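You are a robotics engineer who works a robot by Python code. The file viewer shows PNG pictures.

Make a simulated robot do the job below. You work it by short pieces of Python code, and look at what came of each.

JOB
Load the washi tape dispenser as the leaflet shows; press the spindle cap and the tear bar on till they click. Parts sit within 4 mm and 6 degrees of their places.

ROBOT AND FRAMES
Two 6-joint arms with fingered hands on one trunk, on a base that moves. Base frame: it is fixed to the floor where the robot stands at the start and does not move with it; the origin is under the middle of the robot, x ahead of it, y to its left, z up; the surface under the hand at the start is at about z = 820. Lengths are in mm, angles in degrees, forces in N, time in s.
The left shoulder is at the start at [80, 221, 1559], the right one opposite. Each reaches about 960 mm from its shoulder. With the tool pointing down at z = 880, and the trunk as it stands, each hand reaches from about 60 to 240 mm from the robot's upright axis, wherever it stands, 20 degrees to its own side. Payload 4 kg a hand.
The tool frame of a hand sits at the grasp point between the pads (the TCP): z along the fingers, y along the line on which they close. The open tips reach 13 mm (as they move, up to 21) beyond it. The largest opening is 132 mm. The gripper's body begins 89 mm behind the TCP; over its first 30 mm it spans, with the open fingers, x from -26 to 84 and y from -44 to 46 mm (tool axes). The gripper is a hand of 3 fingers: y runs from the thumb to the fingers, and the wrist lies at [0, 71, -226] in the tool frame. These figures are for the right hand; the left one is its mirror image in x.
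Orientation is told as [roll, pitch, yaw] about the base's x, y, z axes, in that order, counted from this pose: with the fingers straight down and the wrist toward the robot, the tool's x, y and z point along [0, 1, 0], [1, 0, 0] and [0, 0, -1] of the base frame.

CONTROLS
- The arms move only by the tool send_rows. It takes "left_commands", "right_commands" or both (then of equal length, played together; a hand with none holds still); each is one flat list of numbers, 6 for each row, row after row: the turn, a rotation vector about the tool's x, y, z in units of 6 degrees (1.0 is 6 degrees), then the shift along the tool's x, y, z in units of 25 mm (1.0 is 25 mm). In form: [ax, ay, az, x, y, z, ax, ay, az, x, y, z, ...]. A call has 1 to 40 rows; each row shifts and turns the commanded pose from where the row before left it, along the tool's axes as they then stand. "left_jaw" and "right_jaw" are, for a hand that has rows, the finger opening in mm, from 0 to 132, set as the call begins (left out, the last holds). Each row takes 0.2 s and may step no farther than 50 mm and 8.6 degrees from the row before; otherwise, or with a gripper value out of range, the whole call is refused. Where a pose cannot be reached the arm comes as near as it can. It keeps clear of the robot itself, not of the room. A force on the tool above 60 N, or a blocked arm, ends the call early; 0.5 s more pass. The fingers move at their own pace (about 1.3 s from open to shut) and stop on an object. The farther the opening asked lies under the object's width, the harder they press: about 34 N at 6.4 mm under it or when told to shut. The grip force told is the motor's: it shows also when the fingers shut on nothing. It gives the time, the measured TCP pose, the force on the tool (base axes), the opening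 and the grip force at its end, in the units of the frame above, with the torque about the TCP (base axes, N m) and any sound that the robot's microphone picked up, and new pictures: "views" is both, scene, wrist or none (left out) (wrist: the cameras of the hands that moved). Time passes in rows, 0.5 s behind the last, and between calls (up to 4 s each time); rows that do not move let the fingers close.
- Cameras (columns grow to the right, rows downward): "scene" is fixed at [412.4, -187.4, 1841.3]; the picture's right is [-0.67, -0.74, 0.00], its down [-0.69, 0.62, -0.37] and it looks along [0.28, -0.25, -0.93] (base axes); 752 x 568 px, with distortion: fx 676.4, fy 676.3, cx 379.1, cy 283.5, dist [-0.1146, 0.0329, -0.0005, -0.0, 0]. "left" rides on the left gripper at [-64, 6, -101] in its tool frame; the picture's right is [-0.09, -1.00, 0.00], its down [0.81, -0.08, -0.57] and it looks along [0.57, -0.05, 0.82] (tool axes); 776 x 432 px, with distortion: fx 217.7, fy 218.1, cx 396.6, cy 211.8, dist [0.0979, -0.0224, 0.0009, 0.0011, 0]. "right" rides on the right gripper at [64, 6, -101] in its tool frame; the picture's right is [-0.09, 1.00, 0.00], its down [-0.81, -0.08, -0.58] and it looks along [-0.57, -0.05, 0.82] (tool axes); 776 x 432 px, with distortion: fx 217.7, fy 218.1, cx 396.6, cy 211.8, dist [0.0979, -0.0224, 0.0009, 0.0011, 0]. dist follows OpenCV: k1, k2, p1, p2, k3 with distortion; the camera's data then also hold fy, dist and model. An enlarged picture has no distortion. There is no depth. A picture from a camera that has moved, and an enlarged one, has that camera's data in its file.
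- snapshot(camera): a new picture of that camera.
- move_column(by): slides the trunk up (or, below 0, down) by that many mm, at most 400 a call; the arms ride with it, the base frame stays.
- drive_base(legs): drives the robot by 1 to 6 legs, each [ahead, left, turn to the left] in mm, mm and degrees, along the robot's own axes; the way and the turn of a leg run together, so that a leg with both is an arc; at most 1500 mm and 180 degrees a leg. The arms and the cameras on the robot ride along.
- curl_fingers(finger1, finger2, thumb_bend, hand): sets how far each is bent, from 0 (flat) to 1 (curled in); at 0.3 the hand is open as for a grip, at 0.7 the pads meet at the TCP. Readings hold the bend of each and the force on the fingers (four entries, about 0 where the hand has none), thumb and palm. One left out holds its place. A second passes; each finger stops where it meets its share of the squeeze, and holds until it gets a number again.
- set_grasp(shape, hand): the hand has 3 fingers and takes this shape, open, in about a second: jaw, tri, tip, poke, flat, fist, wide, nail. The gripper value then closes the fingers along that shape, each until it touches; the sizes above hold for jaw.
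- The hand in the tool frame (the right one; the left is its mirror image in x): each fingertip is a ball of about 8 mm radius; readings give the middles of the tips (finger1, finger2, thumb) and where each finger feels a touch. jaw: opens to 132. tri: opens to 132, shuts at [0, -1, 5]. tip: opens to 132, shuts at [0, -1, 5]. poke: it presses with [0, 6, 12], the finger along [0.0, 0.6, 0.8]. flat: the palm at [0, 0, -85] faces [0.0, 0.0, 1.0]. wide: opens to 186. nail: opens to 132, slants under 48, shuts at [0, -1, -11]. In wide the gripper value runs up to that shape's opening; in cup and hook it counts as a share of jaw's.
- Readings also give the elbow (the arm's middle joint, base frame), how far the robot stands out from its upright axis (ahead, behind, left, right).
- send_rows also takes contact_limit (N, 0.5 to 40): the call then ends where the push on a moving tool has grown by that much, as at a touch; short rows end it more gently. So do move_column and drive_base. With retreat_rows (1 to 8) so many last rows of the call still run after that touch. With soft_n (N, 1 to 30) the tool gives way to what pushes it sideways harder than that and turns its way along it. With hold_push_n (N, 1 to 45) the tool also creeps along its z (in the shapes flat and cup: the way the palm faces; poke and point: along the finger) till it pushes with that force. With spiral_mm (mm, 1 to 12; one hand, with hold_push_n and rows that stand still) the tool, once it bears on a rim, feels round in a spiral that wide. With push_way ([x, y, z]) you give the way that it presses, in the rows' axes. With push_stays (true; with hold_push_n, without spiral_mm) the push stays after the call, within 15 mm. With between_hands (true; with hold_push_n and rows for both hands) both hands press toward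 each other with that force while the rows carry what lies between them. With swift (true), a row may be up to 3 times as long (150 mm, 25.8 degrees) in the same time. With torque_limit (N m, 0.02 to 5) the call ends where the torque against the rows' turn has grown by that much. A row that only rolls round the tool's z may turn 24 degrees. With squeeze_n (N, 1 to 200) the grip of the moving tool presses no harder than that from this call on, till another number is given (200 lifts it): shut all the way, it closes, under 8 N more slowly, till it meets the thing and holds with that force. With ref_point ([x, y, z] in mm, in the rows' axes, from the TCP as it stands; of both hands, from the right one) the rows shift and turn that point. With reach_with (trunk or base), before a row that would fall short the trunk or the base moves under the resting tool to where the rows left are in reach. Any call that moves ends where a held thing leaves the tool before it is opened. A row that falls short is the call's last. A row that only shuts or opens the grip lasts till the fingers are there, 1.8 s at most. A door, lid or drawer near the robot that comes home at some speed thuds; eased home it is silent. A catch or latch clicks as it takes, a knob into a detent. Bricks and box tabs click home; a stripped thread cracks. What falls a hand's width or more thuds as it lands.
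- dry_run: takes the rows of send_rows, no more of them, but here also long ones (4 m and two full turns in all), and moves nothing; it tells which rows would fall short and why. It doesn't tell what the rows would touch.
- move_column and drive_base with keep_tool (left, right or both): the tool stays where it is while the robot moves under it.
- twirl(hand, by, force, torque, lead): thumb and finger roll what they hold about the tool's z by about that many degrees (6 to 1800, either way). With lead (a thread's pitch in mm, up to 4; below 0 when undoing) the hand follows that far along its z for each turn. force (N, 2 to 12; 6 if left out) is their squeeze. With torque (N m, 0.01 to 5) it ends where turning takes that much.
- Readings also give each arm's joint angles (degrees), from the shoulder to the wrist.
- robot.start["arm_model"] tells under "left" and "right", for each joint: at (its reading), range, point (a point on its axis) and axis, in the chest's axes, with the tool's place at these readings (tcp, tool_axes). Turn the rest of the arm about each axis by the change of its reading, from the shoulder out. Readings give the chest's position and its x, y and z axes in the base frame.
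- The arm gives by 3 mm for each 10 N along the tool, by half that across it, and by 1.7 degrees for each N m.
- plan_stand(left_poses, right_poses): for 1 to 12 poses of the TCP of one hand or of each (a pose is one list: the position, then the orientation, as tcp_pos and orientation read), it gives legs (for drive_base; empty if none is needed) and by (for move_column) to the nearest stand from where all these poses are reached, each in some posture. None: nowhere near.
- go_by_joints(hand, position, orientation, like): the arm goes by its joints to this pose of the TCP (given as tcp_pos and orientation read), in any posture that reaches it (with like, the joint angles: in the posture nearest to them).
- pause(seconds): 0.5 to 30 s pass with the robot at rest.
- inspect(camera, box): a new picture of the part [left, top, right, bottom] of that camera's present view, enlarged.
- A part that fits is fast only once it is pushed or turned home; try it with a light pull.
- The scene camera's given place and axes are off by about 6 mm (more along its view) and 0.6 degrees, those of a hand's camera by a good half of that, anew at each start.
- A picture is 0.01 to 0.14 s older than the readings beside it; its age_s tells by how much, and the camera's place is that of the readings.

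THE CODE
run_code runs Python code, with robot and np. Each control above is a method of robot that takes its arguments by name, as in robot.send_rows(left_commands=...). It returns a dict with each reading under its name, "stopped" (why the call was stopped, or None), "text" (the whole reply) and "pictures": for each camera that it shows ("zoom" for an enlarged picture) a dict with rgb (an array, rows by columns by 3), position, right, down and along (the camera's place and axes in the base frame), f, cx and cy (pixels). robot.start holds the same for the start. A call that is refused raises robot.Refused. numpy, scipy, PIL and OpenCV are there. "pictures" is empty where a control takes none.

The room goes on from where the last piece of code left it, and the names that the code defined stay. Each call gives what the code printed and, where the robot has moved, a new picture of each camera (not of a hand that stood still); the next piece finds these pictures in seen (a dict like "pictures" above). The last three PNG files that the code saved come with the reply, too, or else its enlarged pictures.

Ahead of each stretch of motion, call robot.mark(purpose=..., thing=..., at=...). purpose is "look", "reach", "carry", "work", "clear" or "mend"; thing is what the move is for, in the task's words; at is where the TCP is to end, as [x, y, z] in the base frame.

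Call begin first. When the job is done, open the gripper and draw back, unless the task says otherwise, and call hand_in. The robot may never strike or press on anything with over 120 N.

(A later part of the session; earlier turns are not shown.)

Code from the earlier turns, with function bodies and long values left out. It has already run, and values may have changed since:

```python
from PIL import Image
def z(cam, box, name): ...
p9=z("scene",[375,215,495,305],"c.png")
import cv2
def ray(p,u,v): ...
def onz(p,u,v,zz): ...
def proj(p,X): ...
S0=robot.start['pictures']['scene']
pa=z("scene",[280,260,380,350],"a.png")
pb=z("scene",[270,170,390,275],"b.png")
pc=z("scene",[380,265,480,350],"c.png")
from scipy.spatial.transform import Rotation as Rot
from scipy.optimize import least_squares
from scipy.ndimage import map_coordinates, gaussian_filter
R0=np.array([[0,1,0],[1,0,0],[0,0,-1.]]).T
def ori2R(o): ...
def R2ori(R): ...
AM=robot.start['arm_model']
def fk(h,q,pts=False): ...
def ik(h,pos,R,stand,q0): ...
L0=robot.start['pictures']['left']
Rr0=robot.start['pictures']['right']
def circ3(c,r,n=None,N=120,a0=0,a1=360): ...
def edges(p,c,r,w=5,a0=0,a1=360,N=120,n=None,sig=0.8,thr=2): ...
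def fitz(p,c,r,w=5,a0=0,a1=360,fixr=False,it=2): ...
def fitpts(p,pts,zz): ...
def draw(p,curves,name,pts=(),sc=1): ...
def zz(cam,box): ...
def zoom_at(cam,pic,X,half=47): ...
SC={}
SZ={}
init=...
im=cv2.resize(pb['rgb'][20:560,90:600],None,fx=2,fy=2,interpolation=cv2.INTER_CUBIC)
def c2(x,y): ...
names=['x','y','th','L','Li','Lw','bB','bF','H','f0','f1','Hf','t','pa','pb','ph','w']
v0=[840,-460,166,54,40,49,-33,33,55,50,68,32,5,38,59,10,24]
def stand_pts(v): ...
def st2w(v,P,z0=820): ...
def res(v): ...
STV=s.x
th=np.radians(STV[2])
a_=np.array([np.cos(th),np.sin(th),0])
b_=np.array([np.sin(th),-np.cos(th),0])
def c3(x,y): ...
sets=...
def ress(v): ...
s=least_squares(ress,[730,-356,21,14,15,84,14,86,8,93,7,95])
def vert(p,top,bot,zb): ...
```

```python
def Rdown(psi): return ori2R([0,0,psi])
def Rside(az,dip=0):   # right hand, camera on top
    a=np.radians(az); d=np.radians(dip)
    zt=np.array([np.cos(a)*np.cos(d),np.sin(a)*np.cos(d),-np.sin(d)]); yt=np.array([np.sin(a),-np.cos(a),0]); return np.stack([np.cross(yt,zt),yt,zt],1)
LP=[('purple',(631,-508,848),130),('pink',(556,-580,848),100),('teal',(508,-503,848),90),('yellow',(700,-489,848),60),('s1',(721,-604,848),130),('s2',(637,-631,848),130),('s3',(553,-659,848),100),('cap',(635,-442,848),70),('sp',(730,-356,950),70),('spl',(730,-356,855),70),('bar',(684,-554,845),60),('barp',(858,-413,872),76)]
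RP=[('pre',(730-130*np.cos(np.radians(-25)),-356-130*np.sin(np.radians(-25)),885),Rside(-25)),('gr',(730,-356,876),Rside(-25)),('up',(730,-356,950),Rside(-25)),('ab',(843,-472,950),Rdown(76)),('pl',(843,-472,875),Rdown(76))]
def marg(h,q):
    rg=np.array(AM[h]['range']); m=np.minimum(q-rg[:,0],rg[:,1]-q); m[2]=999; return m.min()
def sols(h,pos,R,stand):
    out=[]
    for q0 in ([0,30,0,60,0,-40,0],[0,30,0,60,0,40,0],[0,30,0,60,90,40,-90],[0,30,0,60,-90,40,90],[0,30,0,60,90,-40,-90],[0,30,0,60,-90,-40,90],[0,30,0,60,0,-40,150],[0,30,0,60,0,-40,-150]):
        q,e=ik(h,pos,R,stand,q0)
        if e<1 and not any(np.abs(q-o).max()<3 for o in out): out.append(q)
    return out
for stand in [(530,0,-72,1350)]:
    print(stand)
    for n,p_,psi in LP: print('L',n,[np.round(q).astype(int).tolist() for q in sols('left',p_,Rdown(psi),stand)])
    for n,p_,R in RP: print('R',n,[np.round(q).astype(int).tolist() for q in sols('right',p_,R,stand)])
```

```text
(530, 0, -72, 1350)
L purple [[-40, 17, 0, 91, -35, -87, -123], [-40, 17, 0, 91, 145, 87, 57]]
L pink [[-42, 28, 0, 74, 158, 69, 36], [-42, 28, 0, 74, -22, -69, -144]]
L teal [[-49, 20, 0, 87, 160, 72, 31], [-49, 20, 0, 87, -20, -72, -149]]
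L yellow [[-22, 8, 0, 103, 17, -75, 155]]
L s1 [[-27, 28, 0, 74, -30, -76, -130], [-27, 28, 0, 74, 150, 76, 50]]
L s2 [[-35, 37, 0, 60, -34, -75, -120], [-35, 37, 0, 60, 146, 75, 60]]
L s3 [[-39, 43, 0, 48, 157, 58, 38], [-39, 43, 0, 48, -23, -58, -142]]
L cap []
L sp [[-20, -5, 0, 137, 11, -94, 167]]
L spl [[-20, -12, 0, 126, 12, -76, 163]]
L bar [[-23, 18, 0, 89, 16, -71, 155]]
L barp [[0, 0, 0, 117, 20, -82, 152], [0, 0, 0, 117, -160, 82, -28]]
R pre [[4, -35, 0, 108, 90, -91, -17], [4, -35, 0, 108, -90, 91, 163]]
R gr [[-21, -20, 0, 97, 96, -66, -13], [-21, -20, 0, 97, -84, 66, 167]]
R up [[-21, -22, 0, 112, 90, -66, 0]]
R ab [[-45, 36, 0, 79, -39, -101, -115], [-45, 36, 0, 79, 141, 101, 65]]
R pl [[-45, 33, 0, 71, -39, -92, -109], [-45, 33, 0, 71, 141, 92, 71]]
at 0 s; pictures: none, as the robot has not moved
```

```python
def scan(h,p_,stand,psis):
    out=[];q=[-20,20,0,90,0,-80,0]
    for psi in psis:
        q0=list(q); q0[6]=np.clip(((psi-stand[2]+20+180)%360)-180,-170,170)
        qq,e=ik(h,p_,Rdown(psi),stand,q0)
        out.append('%4d'%marg(h,qq) if e<1 else '   -')
    return ' '.join(out)
psis=[-60,-40,-20,0,20,40,60,76]
for stand in [(530,0,-72,1400),(560,0,-72,1440)]:
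    print(stand,psis)
    for n,p_,psi in LP: print('%7s'%n,scan('left',p_,stand,psis))
    for n,p_,R in RP:
        q,e=ik('right',p_,R,stand,[-20,0,0,90,90,-66,-13] if n in('pre','gr','up') else [-45,33,0,71,-39,-92,-109]); print('R',n,np.round(q),round(e,1))
```

```text
(530, 0, -72, 1400) [-60, -40, -20, 0, 20, 40, 60, 76]
 purple    -    2   12   23   34   33   10    -
   pink    -   17   25   34   44   30    5    -
   teal    4   12   22   33   42   20    -    -
 yellow    -    -    5   16   28   39   19    0
     s1    -    -   17   25   35   45   25    5
     s2    -    -    -   30   44   42   17    -
     s3    -    -    -    -    -   30   11    -
    cap    -    -    8   20   32   31    8    -
     sp    -    -    -    -    9   18   16    0
    spl    -    -    -    9   21   30   22    2
    bar    -    4   12   22   33   41   19    -
   barp    -    -    -    -   10   22   33   23
R pre [  4. -31.   0.  97.  90. -91. -24.] 0.0
R gr [-21. -17.   0.  86.  99. -67. -22.] 0.0
R up [-21. -21.   0. 102.  94. -66.  -9.] 0.0
R ab [ -45.   34.    0.   74.  -39.  -95. -111.] 0.0
R pl [ -45.   32.    0.   63.  -39.  -86. -104.] 0.0
(560, 0, -72, 1440) [-60, -40, -20, 0, 20, 40, 60, 76]
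 purple    3   10   19   30   42   33    8    -
   pink    -    -    -   35   46   31    3    -
   teal   17   22   30   41   44   20    -    -
 yellow    -    3   13   24   36   40   17    -
     s1    -    -    -   34   43   49   24    2
     s2    -    -    -    -   28   40   17    -
     s3    -    -    -    -    -    -    -    -
    cap    -    5   16   28   39   30    5    -
     sp    -    -    -    5   17   23   14    -
    spl    -    -    5   17   30   36   18    -
    bar   12   13   20   30   41   42   17    -
   barp    -    -    -    5   17   29   38   21
R pre [  17.  -28.    0.   88.   83. -102.  -32.] 0.0
R gr [-15. -16.   0.  78.  99. -74. -29.] 0.0
R up [-15. -21.   0.  96.  95. -73. -16.] 0.0
R ab [ -44.   28.    0.   76.  -38.  -92. -110.] 0.0
R pl [ -44.   28.    0.   64.  -39.  -82. -102.] 0.0
at 0 s; pictures: none, as the robot has not moved
```

```python
for n,(u,v,h) in dict(rack1=(190,27,830),rack2=(357,250,830),rack3=(150,50,830),purple_tip=(222,64,835),yel_tip=(272,130,835),pink_tip=(305,177,835),green=(352,243,835),alb=(440,148,835),pinb=(665,25,835)).items(): print(n,onz(Rr0,u,v,h))
print([onz(Rr0,730,18,h) for h in (860,870,880)])
print('album pins',onz(S0,567,386,835),onz(S0,548,429,835))
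def arc(start,leg,s):
    x,y,h=start; a,l,t=leg; th=np.radians(t)*s
    if abs(t)<1e-6: d=np.array([a,l])*s
    else: d=np.array([[np.sin(th),-(1-np.cos(th))],[1-np.cos(th),np.sin(th)]])@np.array([a,l])/np.radians(t)
    c,sn=np.cos(np.radians(h)),np.sin(np.radians(h))
    return np.array([x+c*d[0]-sn*d[1],y+sn*d[0]+c*d[1],h+t*s])
def leg_to(start,goal):
    t=goal[2]-start[2]; th=np.radians(t); c,sn=np.cos(np.radians(start[2])),np.sin(np.radians(start[2]))
    d=np.array([[c,sn],[-sn,c]])@(np.array(goal[:2])-start[:2])
    V=np.array([[np.sin(th),-(1-np.cos(th))],[1-np.cos(th),np.sin(th)]])/th
    return [*np.linalg.solve(V,d),t]
def body(b,p): c,sn=np.cos(np.radians(b[2])),np.sin(np.radians(b[2])); return np.array([b[0]+c*p[0]-sn*p[1],b[1]+sn*p[0]+c*p[1]])
for way in ([(0,0,0),(525,-15,-72)],[(0,0,0),(200,60,-14),(525,-15,-72)]):
  for A,B in zip(way[:-1],way[1:]):
    lg=leg_to(A,B); print('leg',np.round(lg))
    for s_ in np.linspace(0,1,6):
        b=arc(A,lg,s_); print(np.round(b),'Rthumb',np.round(body(b,(131,-625))),'Rfing',np.round(body(b,(299,-625))),'Lfing',np.round(body(b,(645,-94))))
# leaflet lean
for uv in [(658,102),(390,0)]:
    o,d=ray(S0,*uv); print([np.round(o+d*(h-o[2])/d[2]) for h in (950,1000,1050,1100)])
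```

```text
rack1 [  74.46 -535.9   830.  ]
rack2 [ 147.   -767.78  830.  ]
rack3 [  37.32 -546.49  830.  ]
purple_tip [  87.49 -557.78  835.  ]
yel_tip [ 103.13 -606.17  835.  ]
pink_tip [ 116.12 -653.52  835.  ]
green [ 144.72 -749.93  835.  ]
alb [ 255.35 -635.48  835.  ]
pinb [ 404.61 -567.25  835.  ]
[array([ 419.28, -566.45,  860.  ]), array([ 408.46, -566.12,  870.  ]), array([ 397.65, -565.78,  880.  ])]
album pins [ 394.51 -557.69  835.  ] [ 369.35 -488.03  835.  ]
leg [463. 317. -72.]
[0. 0. 0.] Rthumb [ 131. -625.] Rfing [ 299. -625.] Lfing [645. -94.]
[100.  51. -14.] Rthumb [  71. -587.] Rfing [ 234. -629.] Lfing [ 701. -200.]
[209.  76. -29.] Rthumb [  23. -535.] Rfing [ 170. -616.] Lfing [ 729. -317.]
[321.  73. -43.] Rthumb [ -12. -473.] Rfing [ 111. -588.] Lfing [ 727. -437.]
[428.  42. -58.] Rthumb [ -29. -404.] Rfing [  61. -546.] Lfing [ 695. -553.]
[525. -15. -72.] Rthumb [ -29. -333.] Rfing [  23. -493.] Lfing [ 635. -657.]
leg [192.  84. -14.]
[0. 0. 0.] Rthumb [ 131. -625.] Rfing [ 299. -625.] Lfing [645. -94.]
[39. 16. -3.] Rthumb [ 139. -615.] Rfing [ 307. -623.] Lfing [ 678. -110.]
[78. 30. -6.] Rthumb [ 148. -605.] Rfing [ 315. -621.] Lfing [ 711. -127.]
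[118.  42.  -8.] Rthumb [ 157. -596.] Rfing [ 323. -620.] Lfing [ 743. -145.]
[159.  52. -11.] Rthumb [ 166. -587.] Rfing [ 331. -619.] Lfing [ 773. -166.]
[200.  60. -14.] Rthumb [ 176. -578.] Rfing [ 339. -619.] Lfing [ 803. -187.]
leg [302. 174. -58.]
[200.  60. -14.] Rthumb [ 176. -578.] Rfing [ 339. -619.] Lfing [ 803. -187.]
[268.  72. -26.] Rthumb [ 117. -548.] Rfing [ 268. -621.] Lfing [ 809. -291.]
[338.  71. -37.] Rthumb [  64. -506.] Rfing [ 198. -608.] Lfing [ 795. -394.]
[406.  55. -49.] Rthumb [  22. -455.] Rfing [ 132. -582.] Lfing [ 760. -492.]
[469.  26. -60.] Rthumb [ -10. -397.] Rfing [  73. -543.] Lfing [ 706. -581.]
[525. -15. -72.] Rthumb [ -29. -333.] Rfing [  23. -493.] Lfing [ 635. -657.]
[array([ 610., -981.,  950.]), array([ 599., -936., 1000.]), array([ 588., -892., 1050.]), array([ 577., -847., 1100.])]
[array([1061., -798.,  950.]), array([1025., -764., 1000.]), array([ 989., -729., 1050.]), array([ 952., -695., 1100.])]
at 0 s; pictures: none, as the robot has not moved
```

```python
from scipy.spatial.transform import Slerp
LAST=dict(robot.start)
def upd(r):
    for k,v in r.items():
        if k not in('pictures',): LAST[k]=v
    return r
def pose(h,r=None):
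    r=r or LAST; return np.array(r[h+'_tcp_pos'],float),ori2R(r[h+'_orientation'])
def rows_from(P0,poses):
    p,R=P0; out=[]
    for p2,R2 in poses:
        out+=list(np.degrees(Rot.from_matrix(R.T@R2).as_rotvec())/6)+list(R.T@(np.array(p2)-p)/25); p,R=np.array(p2),R2
    return [float(x) for x in out]
def stepmax(rows):
    A=np.array(rows).reshape(-1,6); return np.linalg.norm(A[:,:3],axis=1).max()*6,np.linalg.norm(A[:,3:],axis=1).max()*25
def ease(n,k=0.25):
    t=(np.arange(n)+.5)/n; v=np.minimum(1,np.minimum(t,1-t)/k+0.15); s=np.cumsum(v); return s/s[-1]
def show(r,h=None):
    print('stopped:',r.get('stopped'),'t',r.get('time'))
    for hh in ([h] if h else ['left','right']):
        if hh+'_tcp_pos' in r: print(hh,r[hh+'_tcp_pos'],r[hh+'_orientation'],'F',r[hh+'_force'],'T',r[hh+'_torque'],'w',r[hh+'_width'],'g',r[hh+'_gripper_force'],'\n   tips',r.get(hh+'_fingertips'),'ff',r.get(hh+'_finger forces'),'q',r.get(hh+'_joint angles'))
    for l in r['text'].split('\n'):
        if not(l.startswith('left_') or l.startswith('right_') or l.startswith('time') or l.startswith('chest a') or l.startswith('stands') or l.startswith('trunk t')): print('  |',l)
GOAL=(525,-15,-72); ZC=1400
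def tobody(p,R,dz):
    Rb=Rot.from_euler('z',GOAL[2],degrees=True).as_matrix(); return Rb.T@(np.array(p)-[GOAL[0],GOAL[1],0])+[0,0,dz],Rb.T@R
st0=(3.0,-2.4,0,1558.3)
pr,Rr=tobody((612,-301,885),Rside(-25),158); pl,Rl=tobody((631,-508,935),Rdown(48),158)
qr,e1=ik('right',pr,Rr,st0,[4,-31,0,97,90,-91,-24]); ql,e2=ik('left',pl,Rl,st0,[-30,10,0,100,10,-80,150])
print(pr,qr,e1,pl,ql,e2)
def jpath(h,q1,n,P1):
    q0=np.array(LAST[h+'_joint angles'],float); P0=pose(h); out=[]
    T0,_=fk(h,q0); T1,_=fk(h,q1)
    for s in ease(n):
        T,R=fk(h,q0+(q1-q0)*s); out.append((T+(1-s)*(P0[0]-T0)+s*(P1[0]-T1),R))
    out[-1]=P1; return out
PR=jpath('right',qr,26,(pr,Rr)); PL=jpath('left',ql,26,(pl,Rl))
for a,b in list(zip(PR,PL))[::2]: print(np.round(a[0]),np.round(a[1][:,2],2),np.round(b[0]),np.round(R2ori(b[1])))
rr=rows_from(pose('right'),PR); rl=rows_from(pose('left'),PL); print(stepmax(rr),stepmax(rl))
print(robot.dry_run(left_commands=rl,right_commands=rr)['text'])
```

```text
[ 298.89   -5.64 1043.  ] [ -1.21 -33.51   0.    97.77  91.92 -86.25 -25.67] 8.299860661481996e-09 [ 501.63  -51.53 1093.  ] [-28.66  12.28   0.   104.    19.75 -81.36 151.88] 4.7652137012425704e-11
[ 223. -618.  938.] [ 0.02  0.01 -1.  ] [564. -93. 986.] [ 0. -1.  1.]
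[ 254. -591.  923.] [ 0.1   0.04 -0.99] [572. -89. 985.] [ 2. -4.  6.]
[ 301. -540.  904.] [ 0.23  0.11 -0.97] [584. -83. 985.] [ 4. -8. 13.]
[ 350. -466.  889.] [ 0.37  0.23 -0.9 ] [594. -74. 988.] [  5. -13.  24.]
[ 386. -386.  884.] [ 0.47  0.35 -0.81] [599. -65. 993.] [  4. -17.  35.]
[ 406. -306.  889.] [ 0.55  0.47 -0.69] [ 597.  -56. 1001.] [  2. -20.  48.]
[ 412. -231.  903.] [ 0.6   0.57 -0.56] [ 591.  -50. 1011.] [ -0. -20.  60.]
[ 405. -163.  924.] [ 0.63  0.65 -0.43] [ 580.  -45. 1022.] [ -3. -19.  73.]
[ 389. -106.  950.] [ 0.65  0.7  -0.3 ] [ 566.  -43. 1034.] [ -5. -17.  85.]
[365. -61. 978.] [ 0.66  0.73 -0.18] [ 548.  -43. 1049.] [ -5. -13.  96.]
[ 338.  -29. 1007.] [ 0.67  0.74 -0.09] [ 529.  -45. 1065.] [ -4.  -8. 107.]
[ 316.  -13. 1028.] [ 0.67  0.74 -0.03] [ 514.  -48. 1080.] [ -2.  -3. 114.]
[ 302.   -7. 1040.] [ 0.68  0.73 -0.01] [ 504.  -51. 1090.] [ -0.  -1. 119.]
(np.float64(5.8621513584046365), np.float64(45.8346690720187)) (np.float64(6.008072897682538), np.float64(13.169447777642246))
every row is in reach
left fingertips at the last pose, as now bent (base frame): [[472.0, 21.0, 1088.0], [451.0, 9.0, 1088.0], [536.0, -114.0, 1089.0]]
right fingertips at the last pose, as now bent (base frame): [[355.0, -51.0, 1054.0], [355.0, -51.0, 1030.0], [245.0, 50.0, 1041.0]]
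at 0 s; pictures: scene
```

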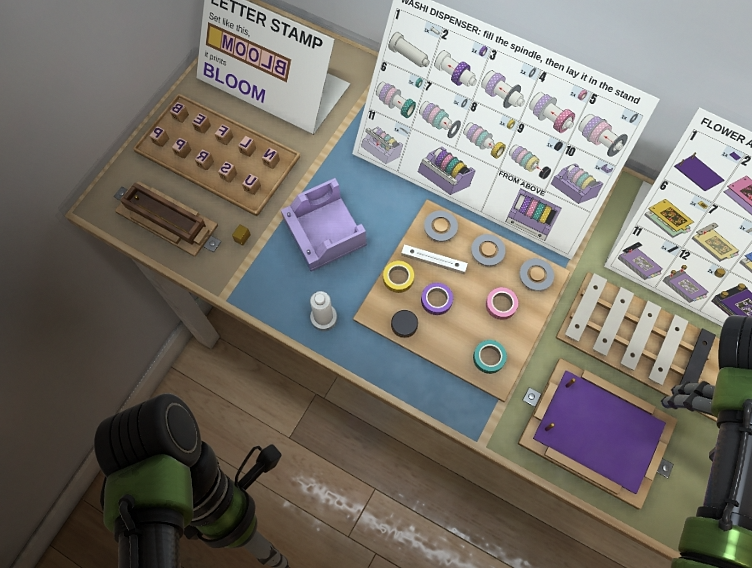

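```python
def lin(P0,P1,n,k=0.25):
    sl=Slerp([0,1],Rot.from_matrix([P0[1],P1[1]])); return [(P0[0]+(np.array(P1[0])-P0[0])*s,sl(min(s,1)).as_matrix()) for s in ease(n,k)]
n=24
PRj=jpath('right',qr,n,(pr,Rr)); P0=pose('right'); S_=ease(n)
PR=[(np.array([0.5*(a[0][0]+P0[0][0]+(pr[0]-P0[0][0])*s),0.5*(a[0][1]+P0[0][1]+(pr[1]-P0[0][1])*s),P0[0][2]+(pr[2]-P0[0][2])*(1-(1-s)**1.5 if s<1 else 1)]),a[1]) for a,s in zip(PRj,S_)]
PL=lin(pose('left'),(pl,Rl),n)
rr=rows_from(pose('right'),PR); rl=rows_from(pose('left'),PL); print(stepmax(rr),stepmax(rl))
q=np.array(LAST['right_joint angles']); mm=[]
for p_,R in PR: q,e=ik('right',p_,R,st0,q); mm.append((round(marg('right',q)),round(e)))
print(mm)
q=np.array(LAST['left_joint angles']); mm=[]
for p_,R in PL: q,e=ik('left',p_,R,st0,q); mm.append((round(marg('left',q)),round(e)))
print(mm)
print(robot.dry_run(left_commands=rl,right_commands=rr)['text'])
print(robot.dry_run(left_commands=[0]*6,right_commands=[0]*6)['text'])
```

```text
(np.float64(6.339604594425251), np.float64(39.90492619825968)) (np.float64(6.101701914391336), np.float64(6.54462423538463))
[(7, 0), (6, 0), (5, 0), (4, 0), (2, 0), (0, 0), (0, 5), (0, 9), (0, 12), (0, 13), (0, 13), (0, 12), (0, 9), (0, 5), (0, 1), (2, 0), (5, 0), (8, 0), (12, 0), (17, 0), (21, 0), (25, 0), (27, 0), (29, 0)]
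[(10, 1), (1, 0), (0, 3), (0, 8), (0, 14), (0, 21), (0, 29), (0, 36), (0, 44), (0, 52), (0, 60), (0, 69), (0, 77), (0, 86), (0, 94), (0, 103), (0, 111), (0, 119), (0, 127), (0, 134), (0, 140), (0, 144), (0, 147), (0, 148)]
right hand would fall short: row 7, 8, 9, 11, 14, 20, 21, 22, 23, 24 (row 7: joint 5 at its end (1 is at the shoulder); short by 21.0 mm and 3.0 degrees; another posture of the arm reaches the last pose; with reach_with the robot looks for a place from which the rows are in reach)
left fingertips at the last pose, as now bent (base frame): [[472.0, 21.0, 1088.0], [451.0, 9.0, 1088.0], [536.0, -114.0, 1090.0]]
right fingertips at the last pose, as now bent (base frame): [[355.0, -51.0, 1054.0], [355.0, -51.0, 1030.0], [245.0, 50.0, 1041.0]]
every row is in reach
left fingertips at the last pose, as now bent (base frame): [[632.0, -104.0, 982.0], [632.0, -80.0, 982.0], [483.0, -92.0, 983.0]]
right fingertips at the last pose, as now bent (base frame): [[288.0, -612.0, 937.0], [288.0, -636.0, 937.0], [139.0, -623.0, 938.0]]
at 0 s; pictures: scene
```

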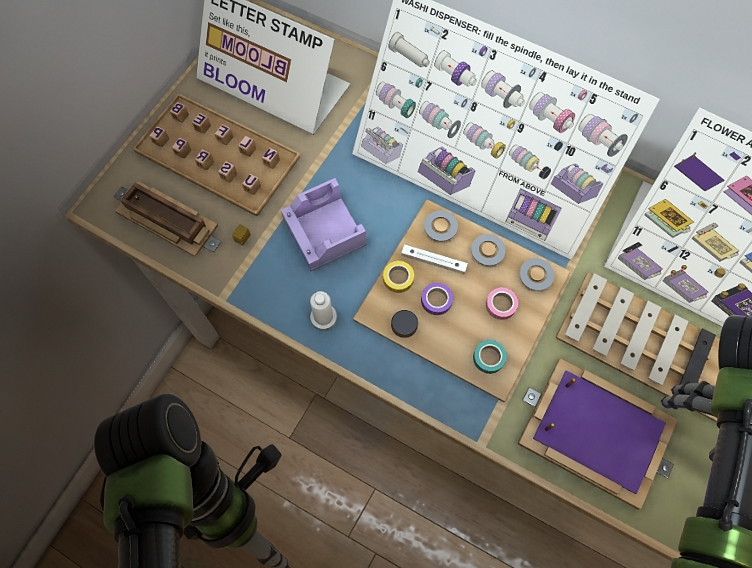

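```python
def jpath(h,q1,n,P1,bump=np.zeros(7),stand=None):
    q0=np.array(LAST[h+'_joint angles'],float); P0=pose(h); out=[]
    Rb=np.eye(3) if stand is None else Rot.from_euler('z',stand[2],degrees=True).as_matrix()
    T0,_=fk(h,q0); T1,_=fk(h,q1); T0=Rb@T0; T1=Rb@T1
    for s in ease(n):
        T,R=fk(h,q0+(q1-q0)*s+np.array(bump)*np.sin(np.pi*s)); out.append((Rb@T+(1-s)*(P0[0]-T0)+s*(P1[0]-T1),Rb@R))
    out[-1]=P1; return out
n=26
PR=jpath('right',qr,n,(pr,Rr),bump=[0,4,0,9,0,0,0]); PL=lin(pose('left'),(pl,Rl),n)
for a,b in list(zip(PR,PL))[::2]: print(np.round(a[0]),np.round(a[1][:,2],2),np.round(b[0]),round(np.linalg.norm(a[0]-b[0])))
rr=rows_from(pose('right'),PR); rl=rows_from(pose('left'),PL); print(stepmax(rr),stepmax(rl))
print(robot.dry_run(left_commands=rl,right_commands=rr)['text'])
```

```text
[ 225. -621.  941.] [ 0.03 -0.   -1.  ] [561. -93. 988.] 627
[ 261. -604.  937.] [ 0.12  0.01 -0.99] [558. -91. 993.] 595
[ 320. -567.  934.] [ 0.27  0.05 -0.96] [ 554.  -88. 1000.] 537
[ 387. -508.  939.] [ 0.45  0.13 -0.88] [ 548.  -84. 1010.] 458
[ 438. -435.  950.] [ 0.58  0.25 -0.77] [ 543.  -80. 1020.] 376
[ 470. -355.  965.] [ 0.67  0.38 -0.64] [ 537.  -77. 1030.] 293
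[ 481. -272.  982.] [ 0.7   0.51 -0.5 ] [ 531.  -73. 1040.] 214
[ 472. -194.  999.] [ 0.71  0.61 -0.35] [ 526.  -69. 1050.] 146
[ 446. -125. 1014.] [ 0.69  0.69 -0.22] [ 520.  -65. 1060.] 106
[ 408.  -71. 1027.] [ 0.68  0.73 -0.11] [ 515.  -61. 1070.] 115
[ 363.  -32. 1037.] [ 0.67  0.74 -0.04] [ 509.  -57. 1080.] 154
[ 326.  -14. 1041.] [ 0.68  0.74 -0.01] [ 505.  -54. 1087.] 189
[ 304.   -7. 1043.] [ 0.68  0.73 -0.  ] [ 502.  -52. 1092.] 209
(np.float64(7.101139890289129), np.float64(45.11772683771898)) (np.float64(5.623654612278463), np.float64(6.03187549692375))
every row is in reach
left fingertips at the last pose, as now bent (base frame): [[472.0, 21.0, 1089.0], [451.0, 9.0, 1088.0], [536.0, -115.0, 1090.0]]
right fingertips at the last pose, as now bent (base frame): [[355.0, -51.0, 1054.0], [355.0, -51.0, 1030.0], [245.0, 50.0, 1041.0]]
at 0 s; pictures: scene
```

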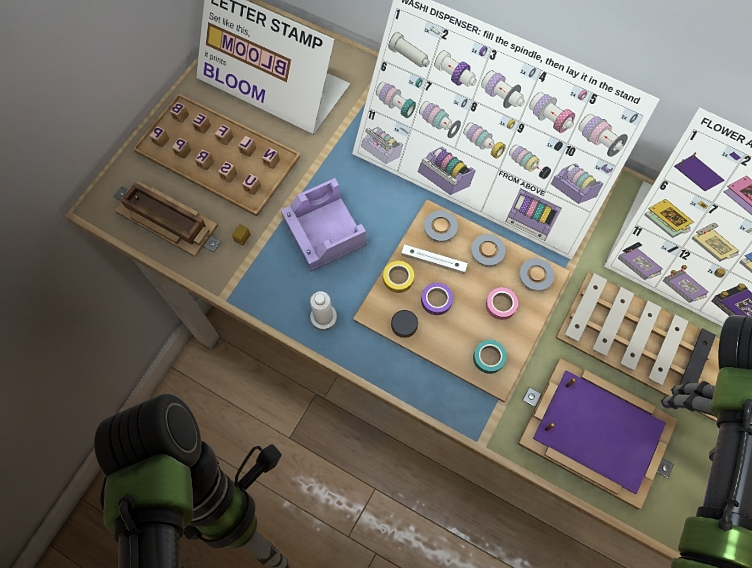

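```python
def handpts(h,P,w=132):
    s=1 if h=='right' else -1; y=w/2+8
    L=[(12,y,5),(-12,y,5),(0,-y,5),(0,max(y,60),-45),(0,-max(y,60),-45),(0,0,-100),(s*70,6,-101),(0,30,-170),(0,71,-226)]
    return P[0]+np.array(L)@P[1].T
PR=jpath('right',qr,n,(pr,Rr),bump=[6,-8,0,17,0,0,0])
for a,b in list(zip(PR,PL))[::2]:
    A=handpts('right',a);B=handpts('left',b,56); print(np.round(a[0]),round(A[:,2].min()),round(np.linalg.norm(A[:,None]-B[None],axis=2).min()))
rr=rows_from(pose('right'),PR); rl=rows_from(pose('left'),PL); print(stepmax(rr),stepmax(rl))
print(robot.dry_run(left_commands=rl,right_commands=rr)['text'])
```

```text
[ 222. -619.  939.] 932 519
[ 247. -593.  930.] 916 497
[ 286. -546.  920.] 896 445
[ 330. -478.  919.] 882 377
[ 365. -406.  928.] 881 300
[ 389. -331.  945.] 891 224
[ 400. -258.  966.] 909 157
[ 398. -189.  989.] 933 109
[ 386. -128. 1010.] 961 95
[ 365.  -77. 1027.] 989 102
[ 338.  -38. 1038.] 1015 112
[ 316.  -17. 1042.] 1032 115
[ 302.   -8. 1043.] 1033 122
(np.float64(6.7026815343257775), np.float64(40.49758136244767)) (np.float64(5.623654612278463), np.float64(6.03187549692375))
right hand would fall short: row 17, 18, 19, 20, 21, 22, 23, 24, 25, 26 (row 17: the arm would meet the robot's body; short by 28.0 mm and 5.0 degrees; another posture of the arm reaches the last pose; with reach_with the robot looks for a place from which the rows are in reach)
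left fingertips at the last pose, as now bent (base frame): [[472.0, 21.0, 1089.0], [451.0, 9.0, 1088.0], [536.0, -115.0, 1090.0]]
right fingertips at the last pose, as now bent (base frame): [[354.0, -51.0, 1054.0], [354.0, -51.0, 1030.0], [245.0, 50.0, 1041.0]]
at 0 s; pictures: scene
```

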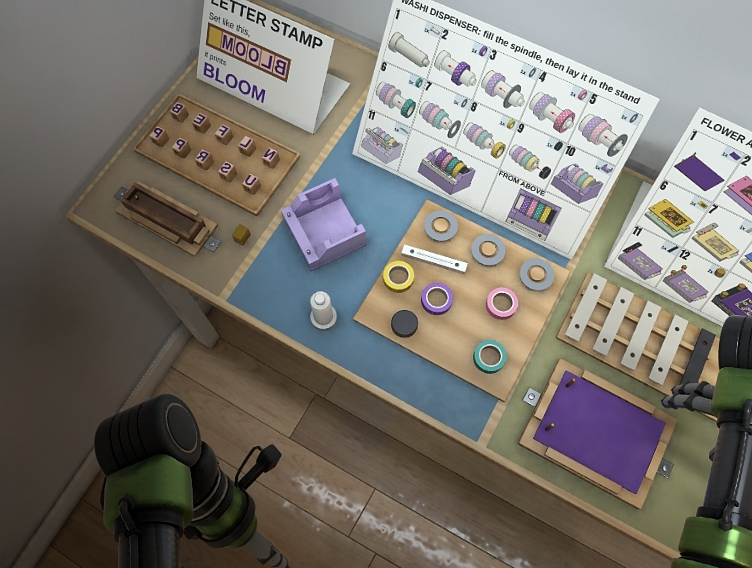

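```python
from scipy.optimize import minimize
pr,Rr=tobody((730-150*np.cos(np.radians(-22)),-356-150*np.sin(np.radians(-22)),885),Rside(-22),158)
qr,e1=ik('right',pr,Rr,st0,qr); print(pr,qr)
q0=np.array(LAST['right_joint angles']); S_=ease(n)
def mk(v):
    out=[];Q=[]; P0=pose('right'); T0,_=fk('right',q0); T1,_=fk('right',qr)
    b1=np.insert(v[:6],2,0); b2=np.insert(v[6:],2,0)
    for s in S_:
        q=q0+(qr-q0)*s+b1*np.sin(np.pi*s)+b2*np.sin(2*np.pi*s); T,R=fk('right',q); Q.append(q)
        out.append((T+(1-s)*(P0[0]-T0)+s*(pr-T1),R))
    out[-1]=(pr,Rr); return out,np.array(Q)
def cost(v):
    P,Q=mk(v); r=list(v*0.15)
    for a,b,q in zip(P,PL,Q):
        A=handpts('right',a);B=handpts('left',b,56)
        r+=[max(0,935-A[:,2].min())*0.5,max(0,125-np.linalg.norm(A[:,None]-B[None],axis=2).min())*0.4,max(0,7-marg('right',q))]
    r+=list(0.1*np.linalg.norm(np.diff([a[0] for a in P],axis=0),axis=1))
    return r
s=least_squares(cost,np.zeros(12),max_nfev=25); PR,Q=mk(s.x); print(s.x)
for a,b,q in list(zip(PR,PL,Q))[::2]:
    A=handpts('right',a);B=handpts('left',b,56); print(np.round(a[0]),round(A[:,2].min()),round(np.linalg.norm(A[:,None]-B[None],axis=2).min()),np.round(q))
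rr=rows_from(pose('right'),PR); rl=rows_from(pose('left'),PL); print(stepmax(rr),stepmax(rl))
print(robot.dry_run(left_commands=rl,right_commands=rr)['text'])
```

```text
[ 291.24  -25.31 1043.  ] [ 10.53 -32.77   0.    97.46  85.55 -99.55 -25.54]
[ 14.34 -12.42  26.68  -4.51  -4.16  -4.18  -7.62  -1.08   6.94  -4.6    0.88  -5.84]
[ 221. -619.  942.] 936 519 [  63.   10.    0.   82.  -36. -108.  -70.]
[ 242. -593.  946.] 935 497 [  60.    6.    0.   88.  -33. -108.  -70.]
[ 270. -548.  956.] 936 450 [  57.   -0.    0.   98.  -27. -108.  -70.]
[ 296. -485.  970.] 939 378 [  53.   -8.    0.  108.  -18. -108.  -68.]
[ 312. -422.  981.] 938 312 [  52.  -14.    0.  115.   -7. -108.  -65.]
[ 323. -363.  985.] 935 260 [  51.  -19.    0.  117.    6. -108.  -59.]
[ 333. -306.  988.] 935 223 [  51.  -23.    0.  116.   20. -108.  -52.]
[ 343. -253.  991.] 943 195 [  50.  -26.    0.  112.   34. -107.  -44.]
[ 349. -200.  999.] 960 174 [  46.  -29.    0.  108.   48. -106.  -37.]
[ 346. -147. 1010.] 984 157 [  39.  -30.    0.  104.   60. -105.  -32.]
[ 332.  -92. 1024.] 1009 145 [  28.  -31.    0.  101.   72. -103.  -29.]
[ 311.  -52. 1035.] 1029 137 [  18.  -32.    0.   99.   80. -101.  -27.]
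[ 295.  -30. 1041.] 1031 133 [  12.  -33.    0.   98.   84. -100.  -26.]
(np.float64(7.9952766766398735), np.float64(35.06468483192254)) (np.float64(5.623654612278463), np.float64(6.03187549692375))
right hand would fall short: row 14, 15, 16, 17, 18, 19, 20, 21, 22, 23, 24, 25, 26 (row 14: the arm would meet the robot's body; short by 3.0 mm and 1.0 degrees; another posture of the arm reaches the last pose; with reach_with the robot looks for a place from which the rows are in reach)
left fingertips at the last pose, as now bent (base frame): [[472.0, 21.0, 1089.0], [451.0, 9.0, 1088.0], [536.0, -115.0, 1090.0]]
right fingertips at the last pose, as now bent (base frame): [[349.0, -67.0, 1054.0], [349.0, -68.0, 1030.0], [235.0, 28.0, 1042.0]]
at 0 s; pictures: scene
```

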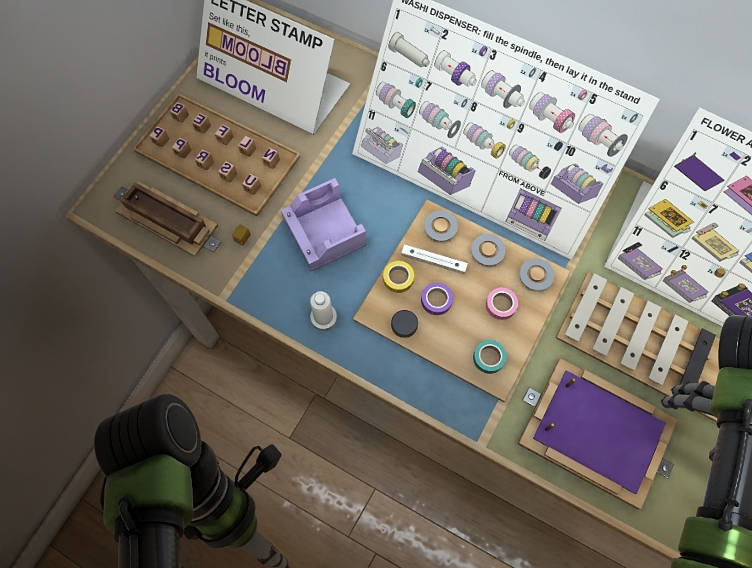

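```python
AZ=-28
pr,Rr=tobody((730-140*np.cos(np.radians(AZ)),-356-140*np.sin(np.radians(AZ)),885),Rside(AZ),158)
qr,e1=ik('right',pr,Rr,st0,qr); print(pr,qr,fk('right',qr,True)[2][3])
def cost(v):
    P,Q=mk(v); r=list(v*0.15)
    for a,b,q in zip(P,PL,Q):
        A=handpts('right',a);B=handpts('left',b,56); el=fk('right',q,True)[2][3]
        r+=[max(0,932-A[:,2].min())*0.5,max(0,115-np.linalg.norm(A[:,None]-B[None],axis=2).min())*0.4,max(0,5-marg('right',q)),max(0,el[1]+195)*0.5]
    r+=list(0.1*np.linalg.norm(np.diff([a[0] for a in P],axis=0),axis=1))
    return r
s=least_squares(cost,np.zeros(12),max_nfev=25); PR,Q=mk(s.x); print(s.x)
for a,b,q in list(zip(PR,PL,Q))[::2]:
    A=handpts('right',a);B=handpts('left',b,56); print(np.round(a[0]),round(A[:,2].min()),round(np.linalg.norm(A[:,None]-B[None],axis=2).min()),np.round(q))
rr=rows_from(pose('right'),PR); rl=rows_from(pose('left'),PL); print(stepmax(rr),stepmax(rl))
print(robot.dry_run(left_commands=rl,right_commands=rr)['text'])
```

```text
[ 286.95   -7.66 1043.  ] [ -3.72 -36.43   0.    98.84  94.61 -81.43 -27.8 ] [-114.62 -231.07 -323.92]
[ 11.47   2.15   7.     6.62 -15.61  -1.29  -2.64  -8.2   18.32  -3.95   3.67 -13.65]
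[ 222. -617.  942.] 935 518 [  63.   10.    0.   82.  -36. -108.  -70.]
[ 248. -587.  947.] 932 495 [  61.    6.    0.   89.  -30. -108.  -72.]
[ 287. -532.  960.] 933 431 [  57.   -0.    0.   99.  -21. -108.  -75.]
[ 330. -458.  979.] 938 336 [  53.   -6.    0.  107.   -8. -109.  -75.]
[ 364. -386.  990.] 938 258 [  49.  -10.    0.  109.    6. -109.  -70.]
[ 392. -322.  990.] 933 200 [  46.  -11.    0.  105.   21. -110.  -62.]
[ 412. -263.  981.] 931 162 [  41.  -11.    0.   97.   35. -110.  -50.]
[ 421. -207.  970.] 935 142 [  36.  -11.    0.   88.   50. -109.  -39.]
[ 415. -149.  963.] 945 119 [  29.  -12.    0.   82.   63. -106.  -29.]
[393. -93. 966.] 958 115 [  21.  -17.    0.   81.   74. -101.  -24.]
[355. -45. 986.] 973 128 [ 11. -24.   0.  86.  83. -93. -24.]
[ 317.  -19. 1015.] 1003 127 [  3. -31.   0.  93.  90. -87. -26.]
[ 293.   -9. 1037.] 1025 136 [ -2. -35.   0.  98.  94. -82. -27.]
(np.float64(9.318377908378766), np.float64(44.275205049660435)) (np.float64(5.623654612278463), np.float64(6.03187549692375))
every row is in reach
left fingertips at the last pose, as now bent (base frame): [[472.0, 21.0, 1089.0], [451.0, 9.0, 1088.0], [536.0, -115.0, 1090.0]]
right fingertips at the last pose, as now bent (base frame): [[340.0, -56.0, 1054.0], [340.0, -56.0, 1030.0], [236.0, 50.0, 1041.0]]
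at 0 s; pictures: scene
```

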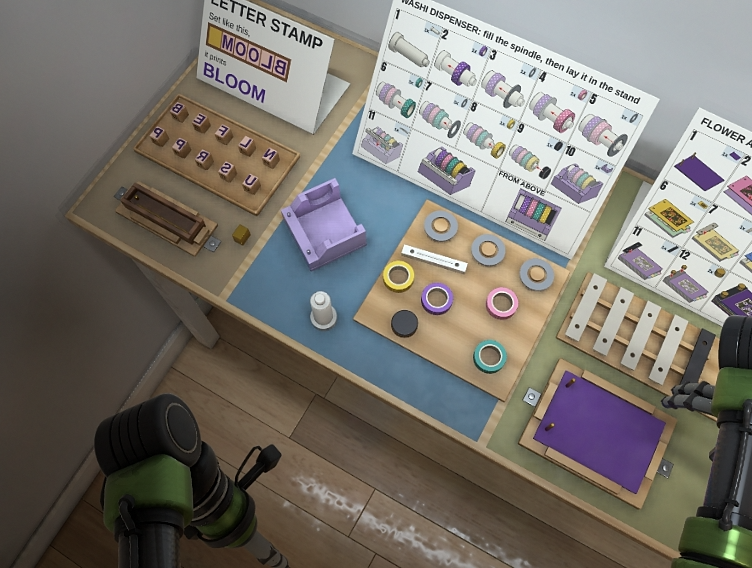

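```python
n=30; S_=ease(n); PR,Q=mk(s.x); PL=lin(pose('left'),(pl,Rl),n)
rr=rows_from(pose('right'),PR); rl=rows_from(pose('left'),PL); print(stepmax(rr),stepmax(rl))
t=robot.dry_run(left_commands=rl,right_commands=rr)['text']; print(t.split('\n')[0])
if t.startswith('every'):
    robot.mark(purpose='reach',thing='purple roll (left hand) and spindle (right hand)',at=[631,-508,935])
    r=upd(robot.send_rows(left_commands=rl,right_commands=rr,left_jaw=60)); show(r)
    print(pl,R2ori(Rl),pr,R2ori(Rr))
```

```text
(np.float64(8.090879189759699), np.float64(38.46439471229015)) (np.float64(4.8780543760039015), np.float64(5.232152166499959))
every row is in reach
stopped: None t 7.5
left [498.2, -48.6, 1092.2] [0.2, 0.0, 120.0] F [0.6, -0.6, -0.8] T [-0.01, -0.03, -0.01] w 59.1 g 0.2 
   tips [[-12.2, 37.3, 5.6], [12.0, 36.6, 4.7], [0.3, -38.9, 4.2]] ff [0.0, 0.0, 0.1, 0.0, 0.1, 0.0] q [-28.5, 11.7, 0.0, 105.1, 20.0, -81.7, 151.9]
right [284.7, -5.8, 1041.2] [89.7, 0.0, -46.2] F [0.2, -0.2, 0.5] T [-0.02, 0.0, 0.0] w 132.0 g 0.0 
   tips [[11.7, 74.1, 4.8], [-11.6, 73.7, 4.4], [0.4, -74.6, 4.2]] ff [0.0, 0.0, 0.0, 0.0, 0.0, 0.0] q [-5.6, -36.9, 0.0, 99.2, 95.4, -79.5, -28.1]
  | left joints allow a turn about the tool's z of: [60.0, -20.0]
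  | right joints allow a turn about the tool's z of: [70.0, -70.0]
  | robot x, y, heading: [0.9, -1.3, 0.1]
  | chest position: [1.7, 0.6, 1559.7]
[ 501.63  -51.53 1093.  ] [  0.   0. 120.] [ 286.95   -7.66 1043.  ] [ 90.   0. -46.]
at 7 s; pictures: scene, right, left
```

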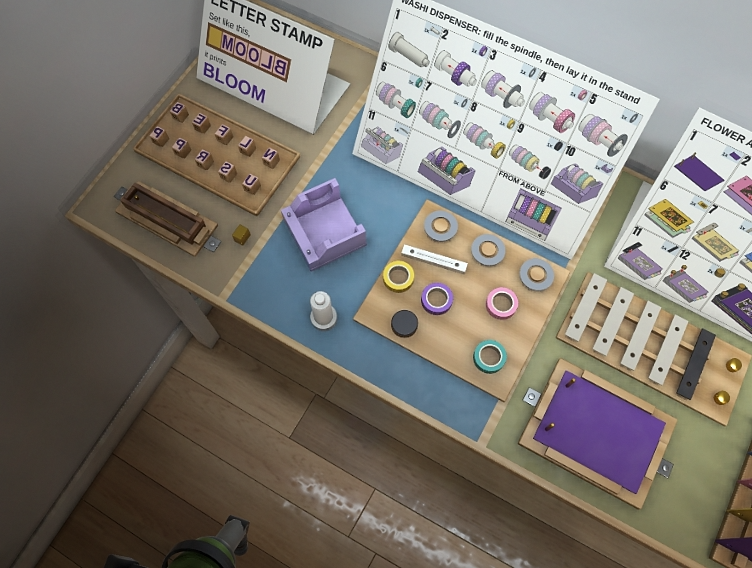

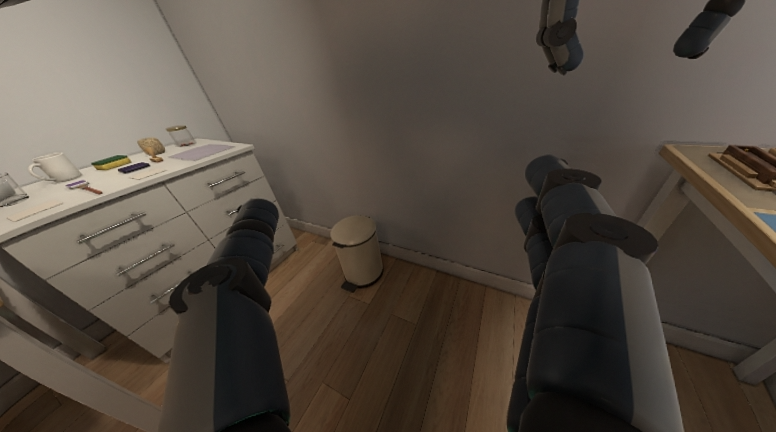

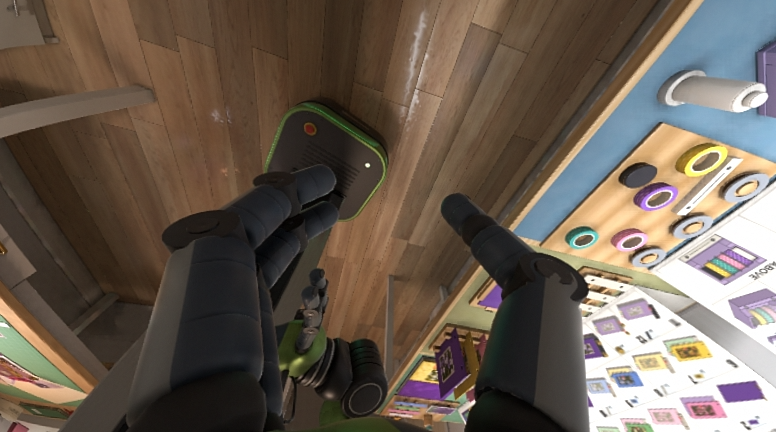

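```python
L1=seen['left']; R1=seen['right']
print('leg',onz(L1,150,95,0),'cab',onz(L1,55,40,0),onz(R1,165,358,0),onz(R1,296,250,0),'bin',onz(R1,352,288,0),'table leg',onz(L1,388,370,0))
print('desk edge',onz(L1,0,290,820),onz(L1,95,395,820))
print(LAST['stands out'])
for n_,uv,h in [('purple',(657,195),841),('sp',(752,97),913),('teal',(582,236),841)]: print(n_,onz(L1,*uv,h))
lg=leg_to((0.9,-1.3,0.1),GOAL); print(lg)
```

```text
leg [-258.01  799.03    0.  ] cab [-244.12 1122.05    0.  ] [-245.52 1147.97    0.  ] [ 477.49 1348.61    0.  ] bin [547.97 752.23   0.  ] table leg [-2208.47 -1833.81     0.  ]
desk edge [-434.82  508.13  820.  ] [-1135.29   315.91   820.  ]
[578.0, 290.0, 317.0, 300.0]
purple [ 638.14 -505.97  841.  ]
sp [ 730.42 -350.24  913.  ]
teal [ 515.83 -499.59  841.  ]
[np.float64(462.21662819887337), np.float64(317.11031411971055), -72.1]
at 7 s; pictures: none, as the robot has not moved
```

```python
robot.mark(purpose='reach',thing='purple roll',at=[631,-508,1092])
r=upd(robot.drive_base(legs=[[460,317,-72]])); show(r)
```

```text
stopped: None t 11.5
left [632.8, -496.4, 1092.1] [-0.1, 0.2, 48.3] F [-0.7, 0.5, 0.2] T [0.01, 0.05, -0.03] w 59.1 g 0.1 
   tips [[-12.2, 37.3, 5.6], [12.0, 36.6, 4.7], [0.3, -38.9, 4.2]] ff [0.0, 0.0, 0.1, 0.0, 0.0, 0.0] q [-28.6, 11.4, 0.0, 105.3, 19.8, -81.4, 151.8]
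right [607.9, -281.4, 1042.3] [89.7, -0.1, -118.0] F [0.7, -0.1, -0.6] T [-0.02, 0.03, 0.01] w 132.0 g 0.1 
   tips [[11.7, 74.1, 4.8], [-11.6, 73.7, 4.4], [0.4, -74.6, 4.2]] ff [0.1, 0.0, 0.0, 0.0, 0.0, 0.1] q [-5.6, -36.9, 0.0, 99.2, 95.4, -79.4, -28.1]
  | robot x, y, heading: [525.1, -9.7, -72.0]
  | chest position: [523.1, -10.4, 1559.2]
  | cut short: leg 1
at 12 s; pictures: scene, right, left
```

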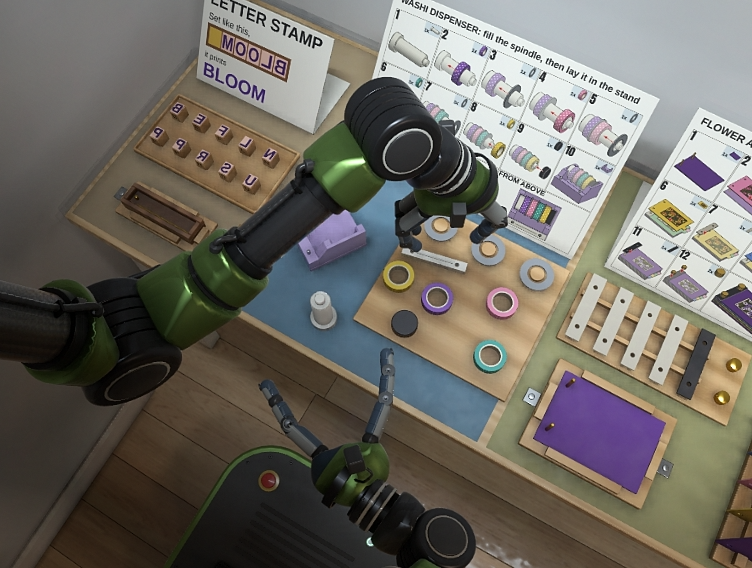

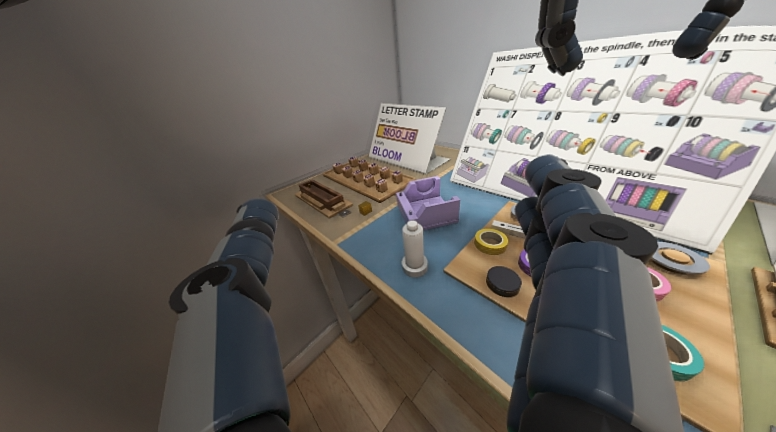

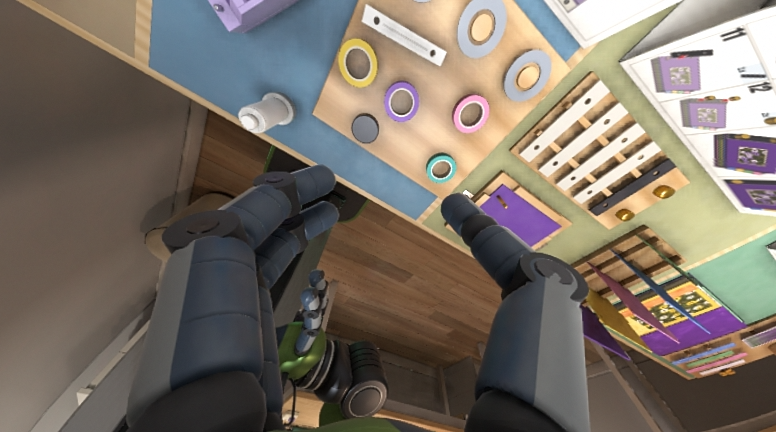

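```python
def coarse(p,circs,W=40):
    im=gaussian_filter(p['rgb'].astype(float),(1.2,1.2,0))
    gx=np.gradient(im,axis=1); gy=np.gradient(im,axis=0); H,Wd=im.shape[:2]
    sc=np.zeros((2*W+1,2*W+1))
    for c,r,a0,a1,nn in circs:
        U=proj(p,circ3(c,r,nn,72,a0,a1)); U2=proj(p,circ3(c,r,nn,72,a0+.5,a1+.5)); T=U2-U; T/=np.linalg.norm(T,axis=1)[:,None]
        for u,t in zip(U,T):
            xs=np.clip(np.arange(-W,W+1)+int(round(u[0])),0,Wd-1); ys=np.clip(np.arange(-W,W+1)+int(round(u[1])),0,H-1)
            g=np.linalg.norm(gx[np.ix_(ys,xs)]*t[1]-gy[np.ix_(ys,xs)]*t[0],axis=2); sc+=np.minimum(g,12)
    iy,ix=np.unravel_index(sc.argmax(),sc.shape); return np.array([ix-W,iy-W])
def zoom_obj(cam,pic,X,rad):
    U=proj(pic,np.vstack([circ3(X,rad,None,24),circ3(np.array(X)-[0,0,10],rad,None,24)])); lo=U.min(0); hi=U.max(0); m=(lo+hi)/2; H,W=pic['rgb'].shape[:2]
    hy=max((hi-lo)[1]/2,(hi-lo)[0]/2*H/W,H/12); hx=hy*W/H
    return zz(cam,[max(0,m[0]-hx),max(0,m[1]-hy),min(W,m[0]+hx),min(H,m[1]+hy)])
def ring_obs(p,c,rs,W=40):
    c=np.array(c,float); d=coarse(p,[(c,r,0,360,None) for r in rs],W); u=proj(p,c)[0]+d; c=onz(p,*u,c[2]); out=[]
    for r in rs:
        a=fitz(p,c,r,w=4); out.append(a)
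    return out
def montage(ims,name,cols=3,w=500):
    T=[cv2.resize(i,(w,int(w*432/776)),interpolation=cv2.INTER_AREA) for i in ims]
    while len(T)%cols: T.append(np.zeros_like(T[0]))
    Image.fromarray(np.vstack([np.hstack(T[i:i+cols]) for i in range(0,len(T),cols)])).save(name)
def mark_pts(p,Es):
    im=p['rgb'].copy()
    for E in Es:
        for u in E[::3]: cv2.circle(im,(int(round(u[0])),int(round(u[1]))),1,(255,0,0),-1)
    return im
SC['cap']=np.array([635.1,-441.7,841.])
RAD=dict(yellow=(24.7,15.9),purple=(24.7,15.9),pink=(24.7,15.9),teal=(24.7,15.9),s1=(28,15.87),s2=(28,15.87),s3=(28,15.87))
OBS=[]  # (view, cam, object, k, zoom picture, edge pixels)
VIEW={}
for n_ in RAD:
    for k,r_ in enumerate(RAD[n_]): OBS.append(('S','scene',n_,k,SZ[n_],edges(SZ[n_],SC[n_],r_,3)))
VIEW['S']=None
def look(view,cam,objs,off=np.zeros(3),W=40,pos=None):
    pic=robot.snapshot(camera=cam)['pictures'][cam]; VIEW[view]=pose(cam); ims=[]
    for n_ in objs:
        c=(pos or SC)[n_]+off; p=zoom_obj(cam,pic,c,RAD[n_][0]+14); o=ring_obs(p,c,RAD[n_],W)
        print(n_,[(np.round(a[0],2),round(a[1],2),a[2],round(a[3],3)) for a in o],np.round(o[0][0]-SC[n_],1))
        for k,a in enumerate(o): OBS.append((view,cam,n_,k,p,a[4]))
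        ims.append(mark_pts(p,[a[4] for a in o]))
    return ims
ims=look('L1','left',['purple','yellow','pink','teal','s2','s3'],off=np.array([4,3,0]),W=50); montage(ims,'a.png')
```

```text
purple [(array([ 634.68, -509.72,  841.  ]), np.float64(25.15), 120, np.float64(0.097)), (array([ 634.81, -509.61,  841.  ]), np.float64(16.14), 120, np.float64(0.027))] [ 3.4 -1.2  0. ]
yellow [(array([ 704.62, -489.22,  841.  ]), np.float64(25.05), 120, np.float64(0.021)), (array([ 704.63, -489.17,  841.  ]), np.float64(16.14), 120, np.float64(0.025))] [ 4.2 -0.1  0. ]
pink [(array([ 559.46, -582.77,  841.  ]), np.float64(25.04), 120, np.float64(0.014)), (array([ 559.4 , -582.78,  841.  ]), np.float64(16.13), 120, np.float64(0.013))] [ 3.1 -2.7  0. ]
teal [(array([ 509.52, -505.02,  841.  ]), np.float64(25.08), 120, np.float64(0.06)), (array([ 509.53, -505.  ,  841.  ]), np.float64(16.12), 120, np.float64(0.031))] [ 1.9 -1.7  0. ]
s2 [(array([ 640.02, -633.34,  835.  ]), np.float64(28.66), 120, np.float64(0.029)), (array([ 640.01, -633.33,  835.  ]), np.float64(16.22), 120, np.float64(0.029))] [ 3.2 -2.2  0. ]
s3 [(array([ 554.52, -662.18,  835.  ]), np.float64(28.67), 120, np.float64(0.025)), (array([ 554.51, -662.18,  835.  ]), np.float64(16.22), 120, np.float64(0.026))] [ 1.5 -3.4  0. ]
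at 12 s; pictures: a.png
```

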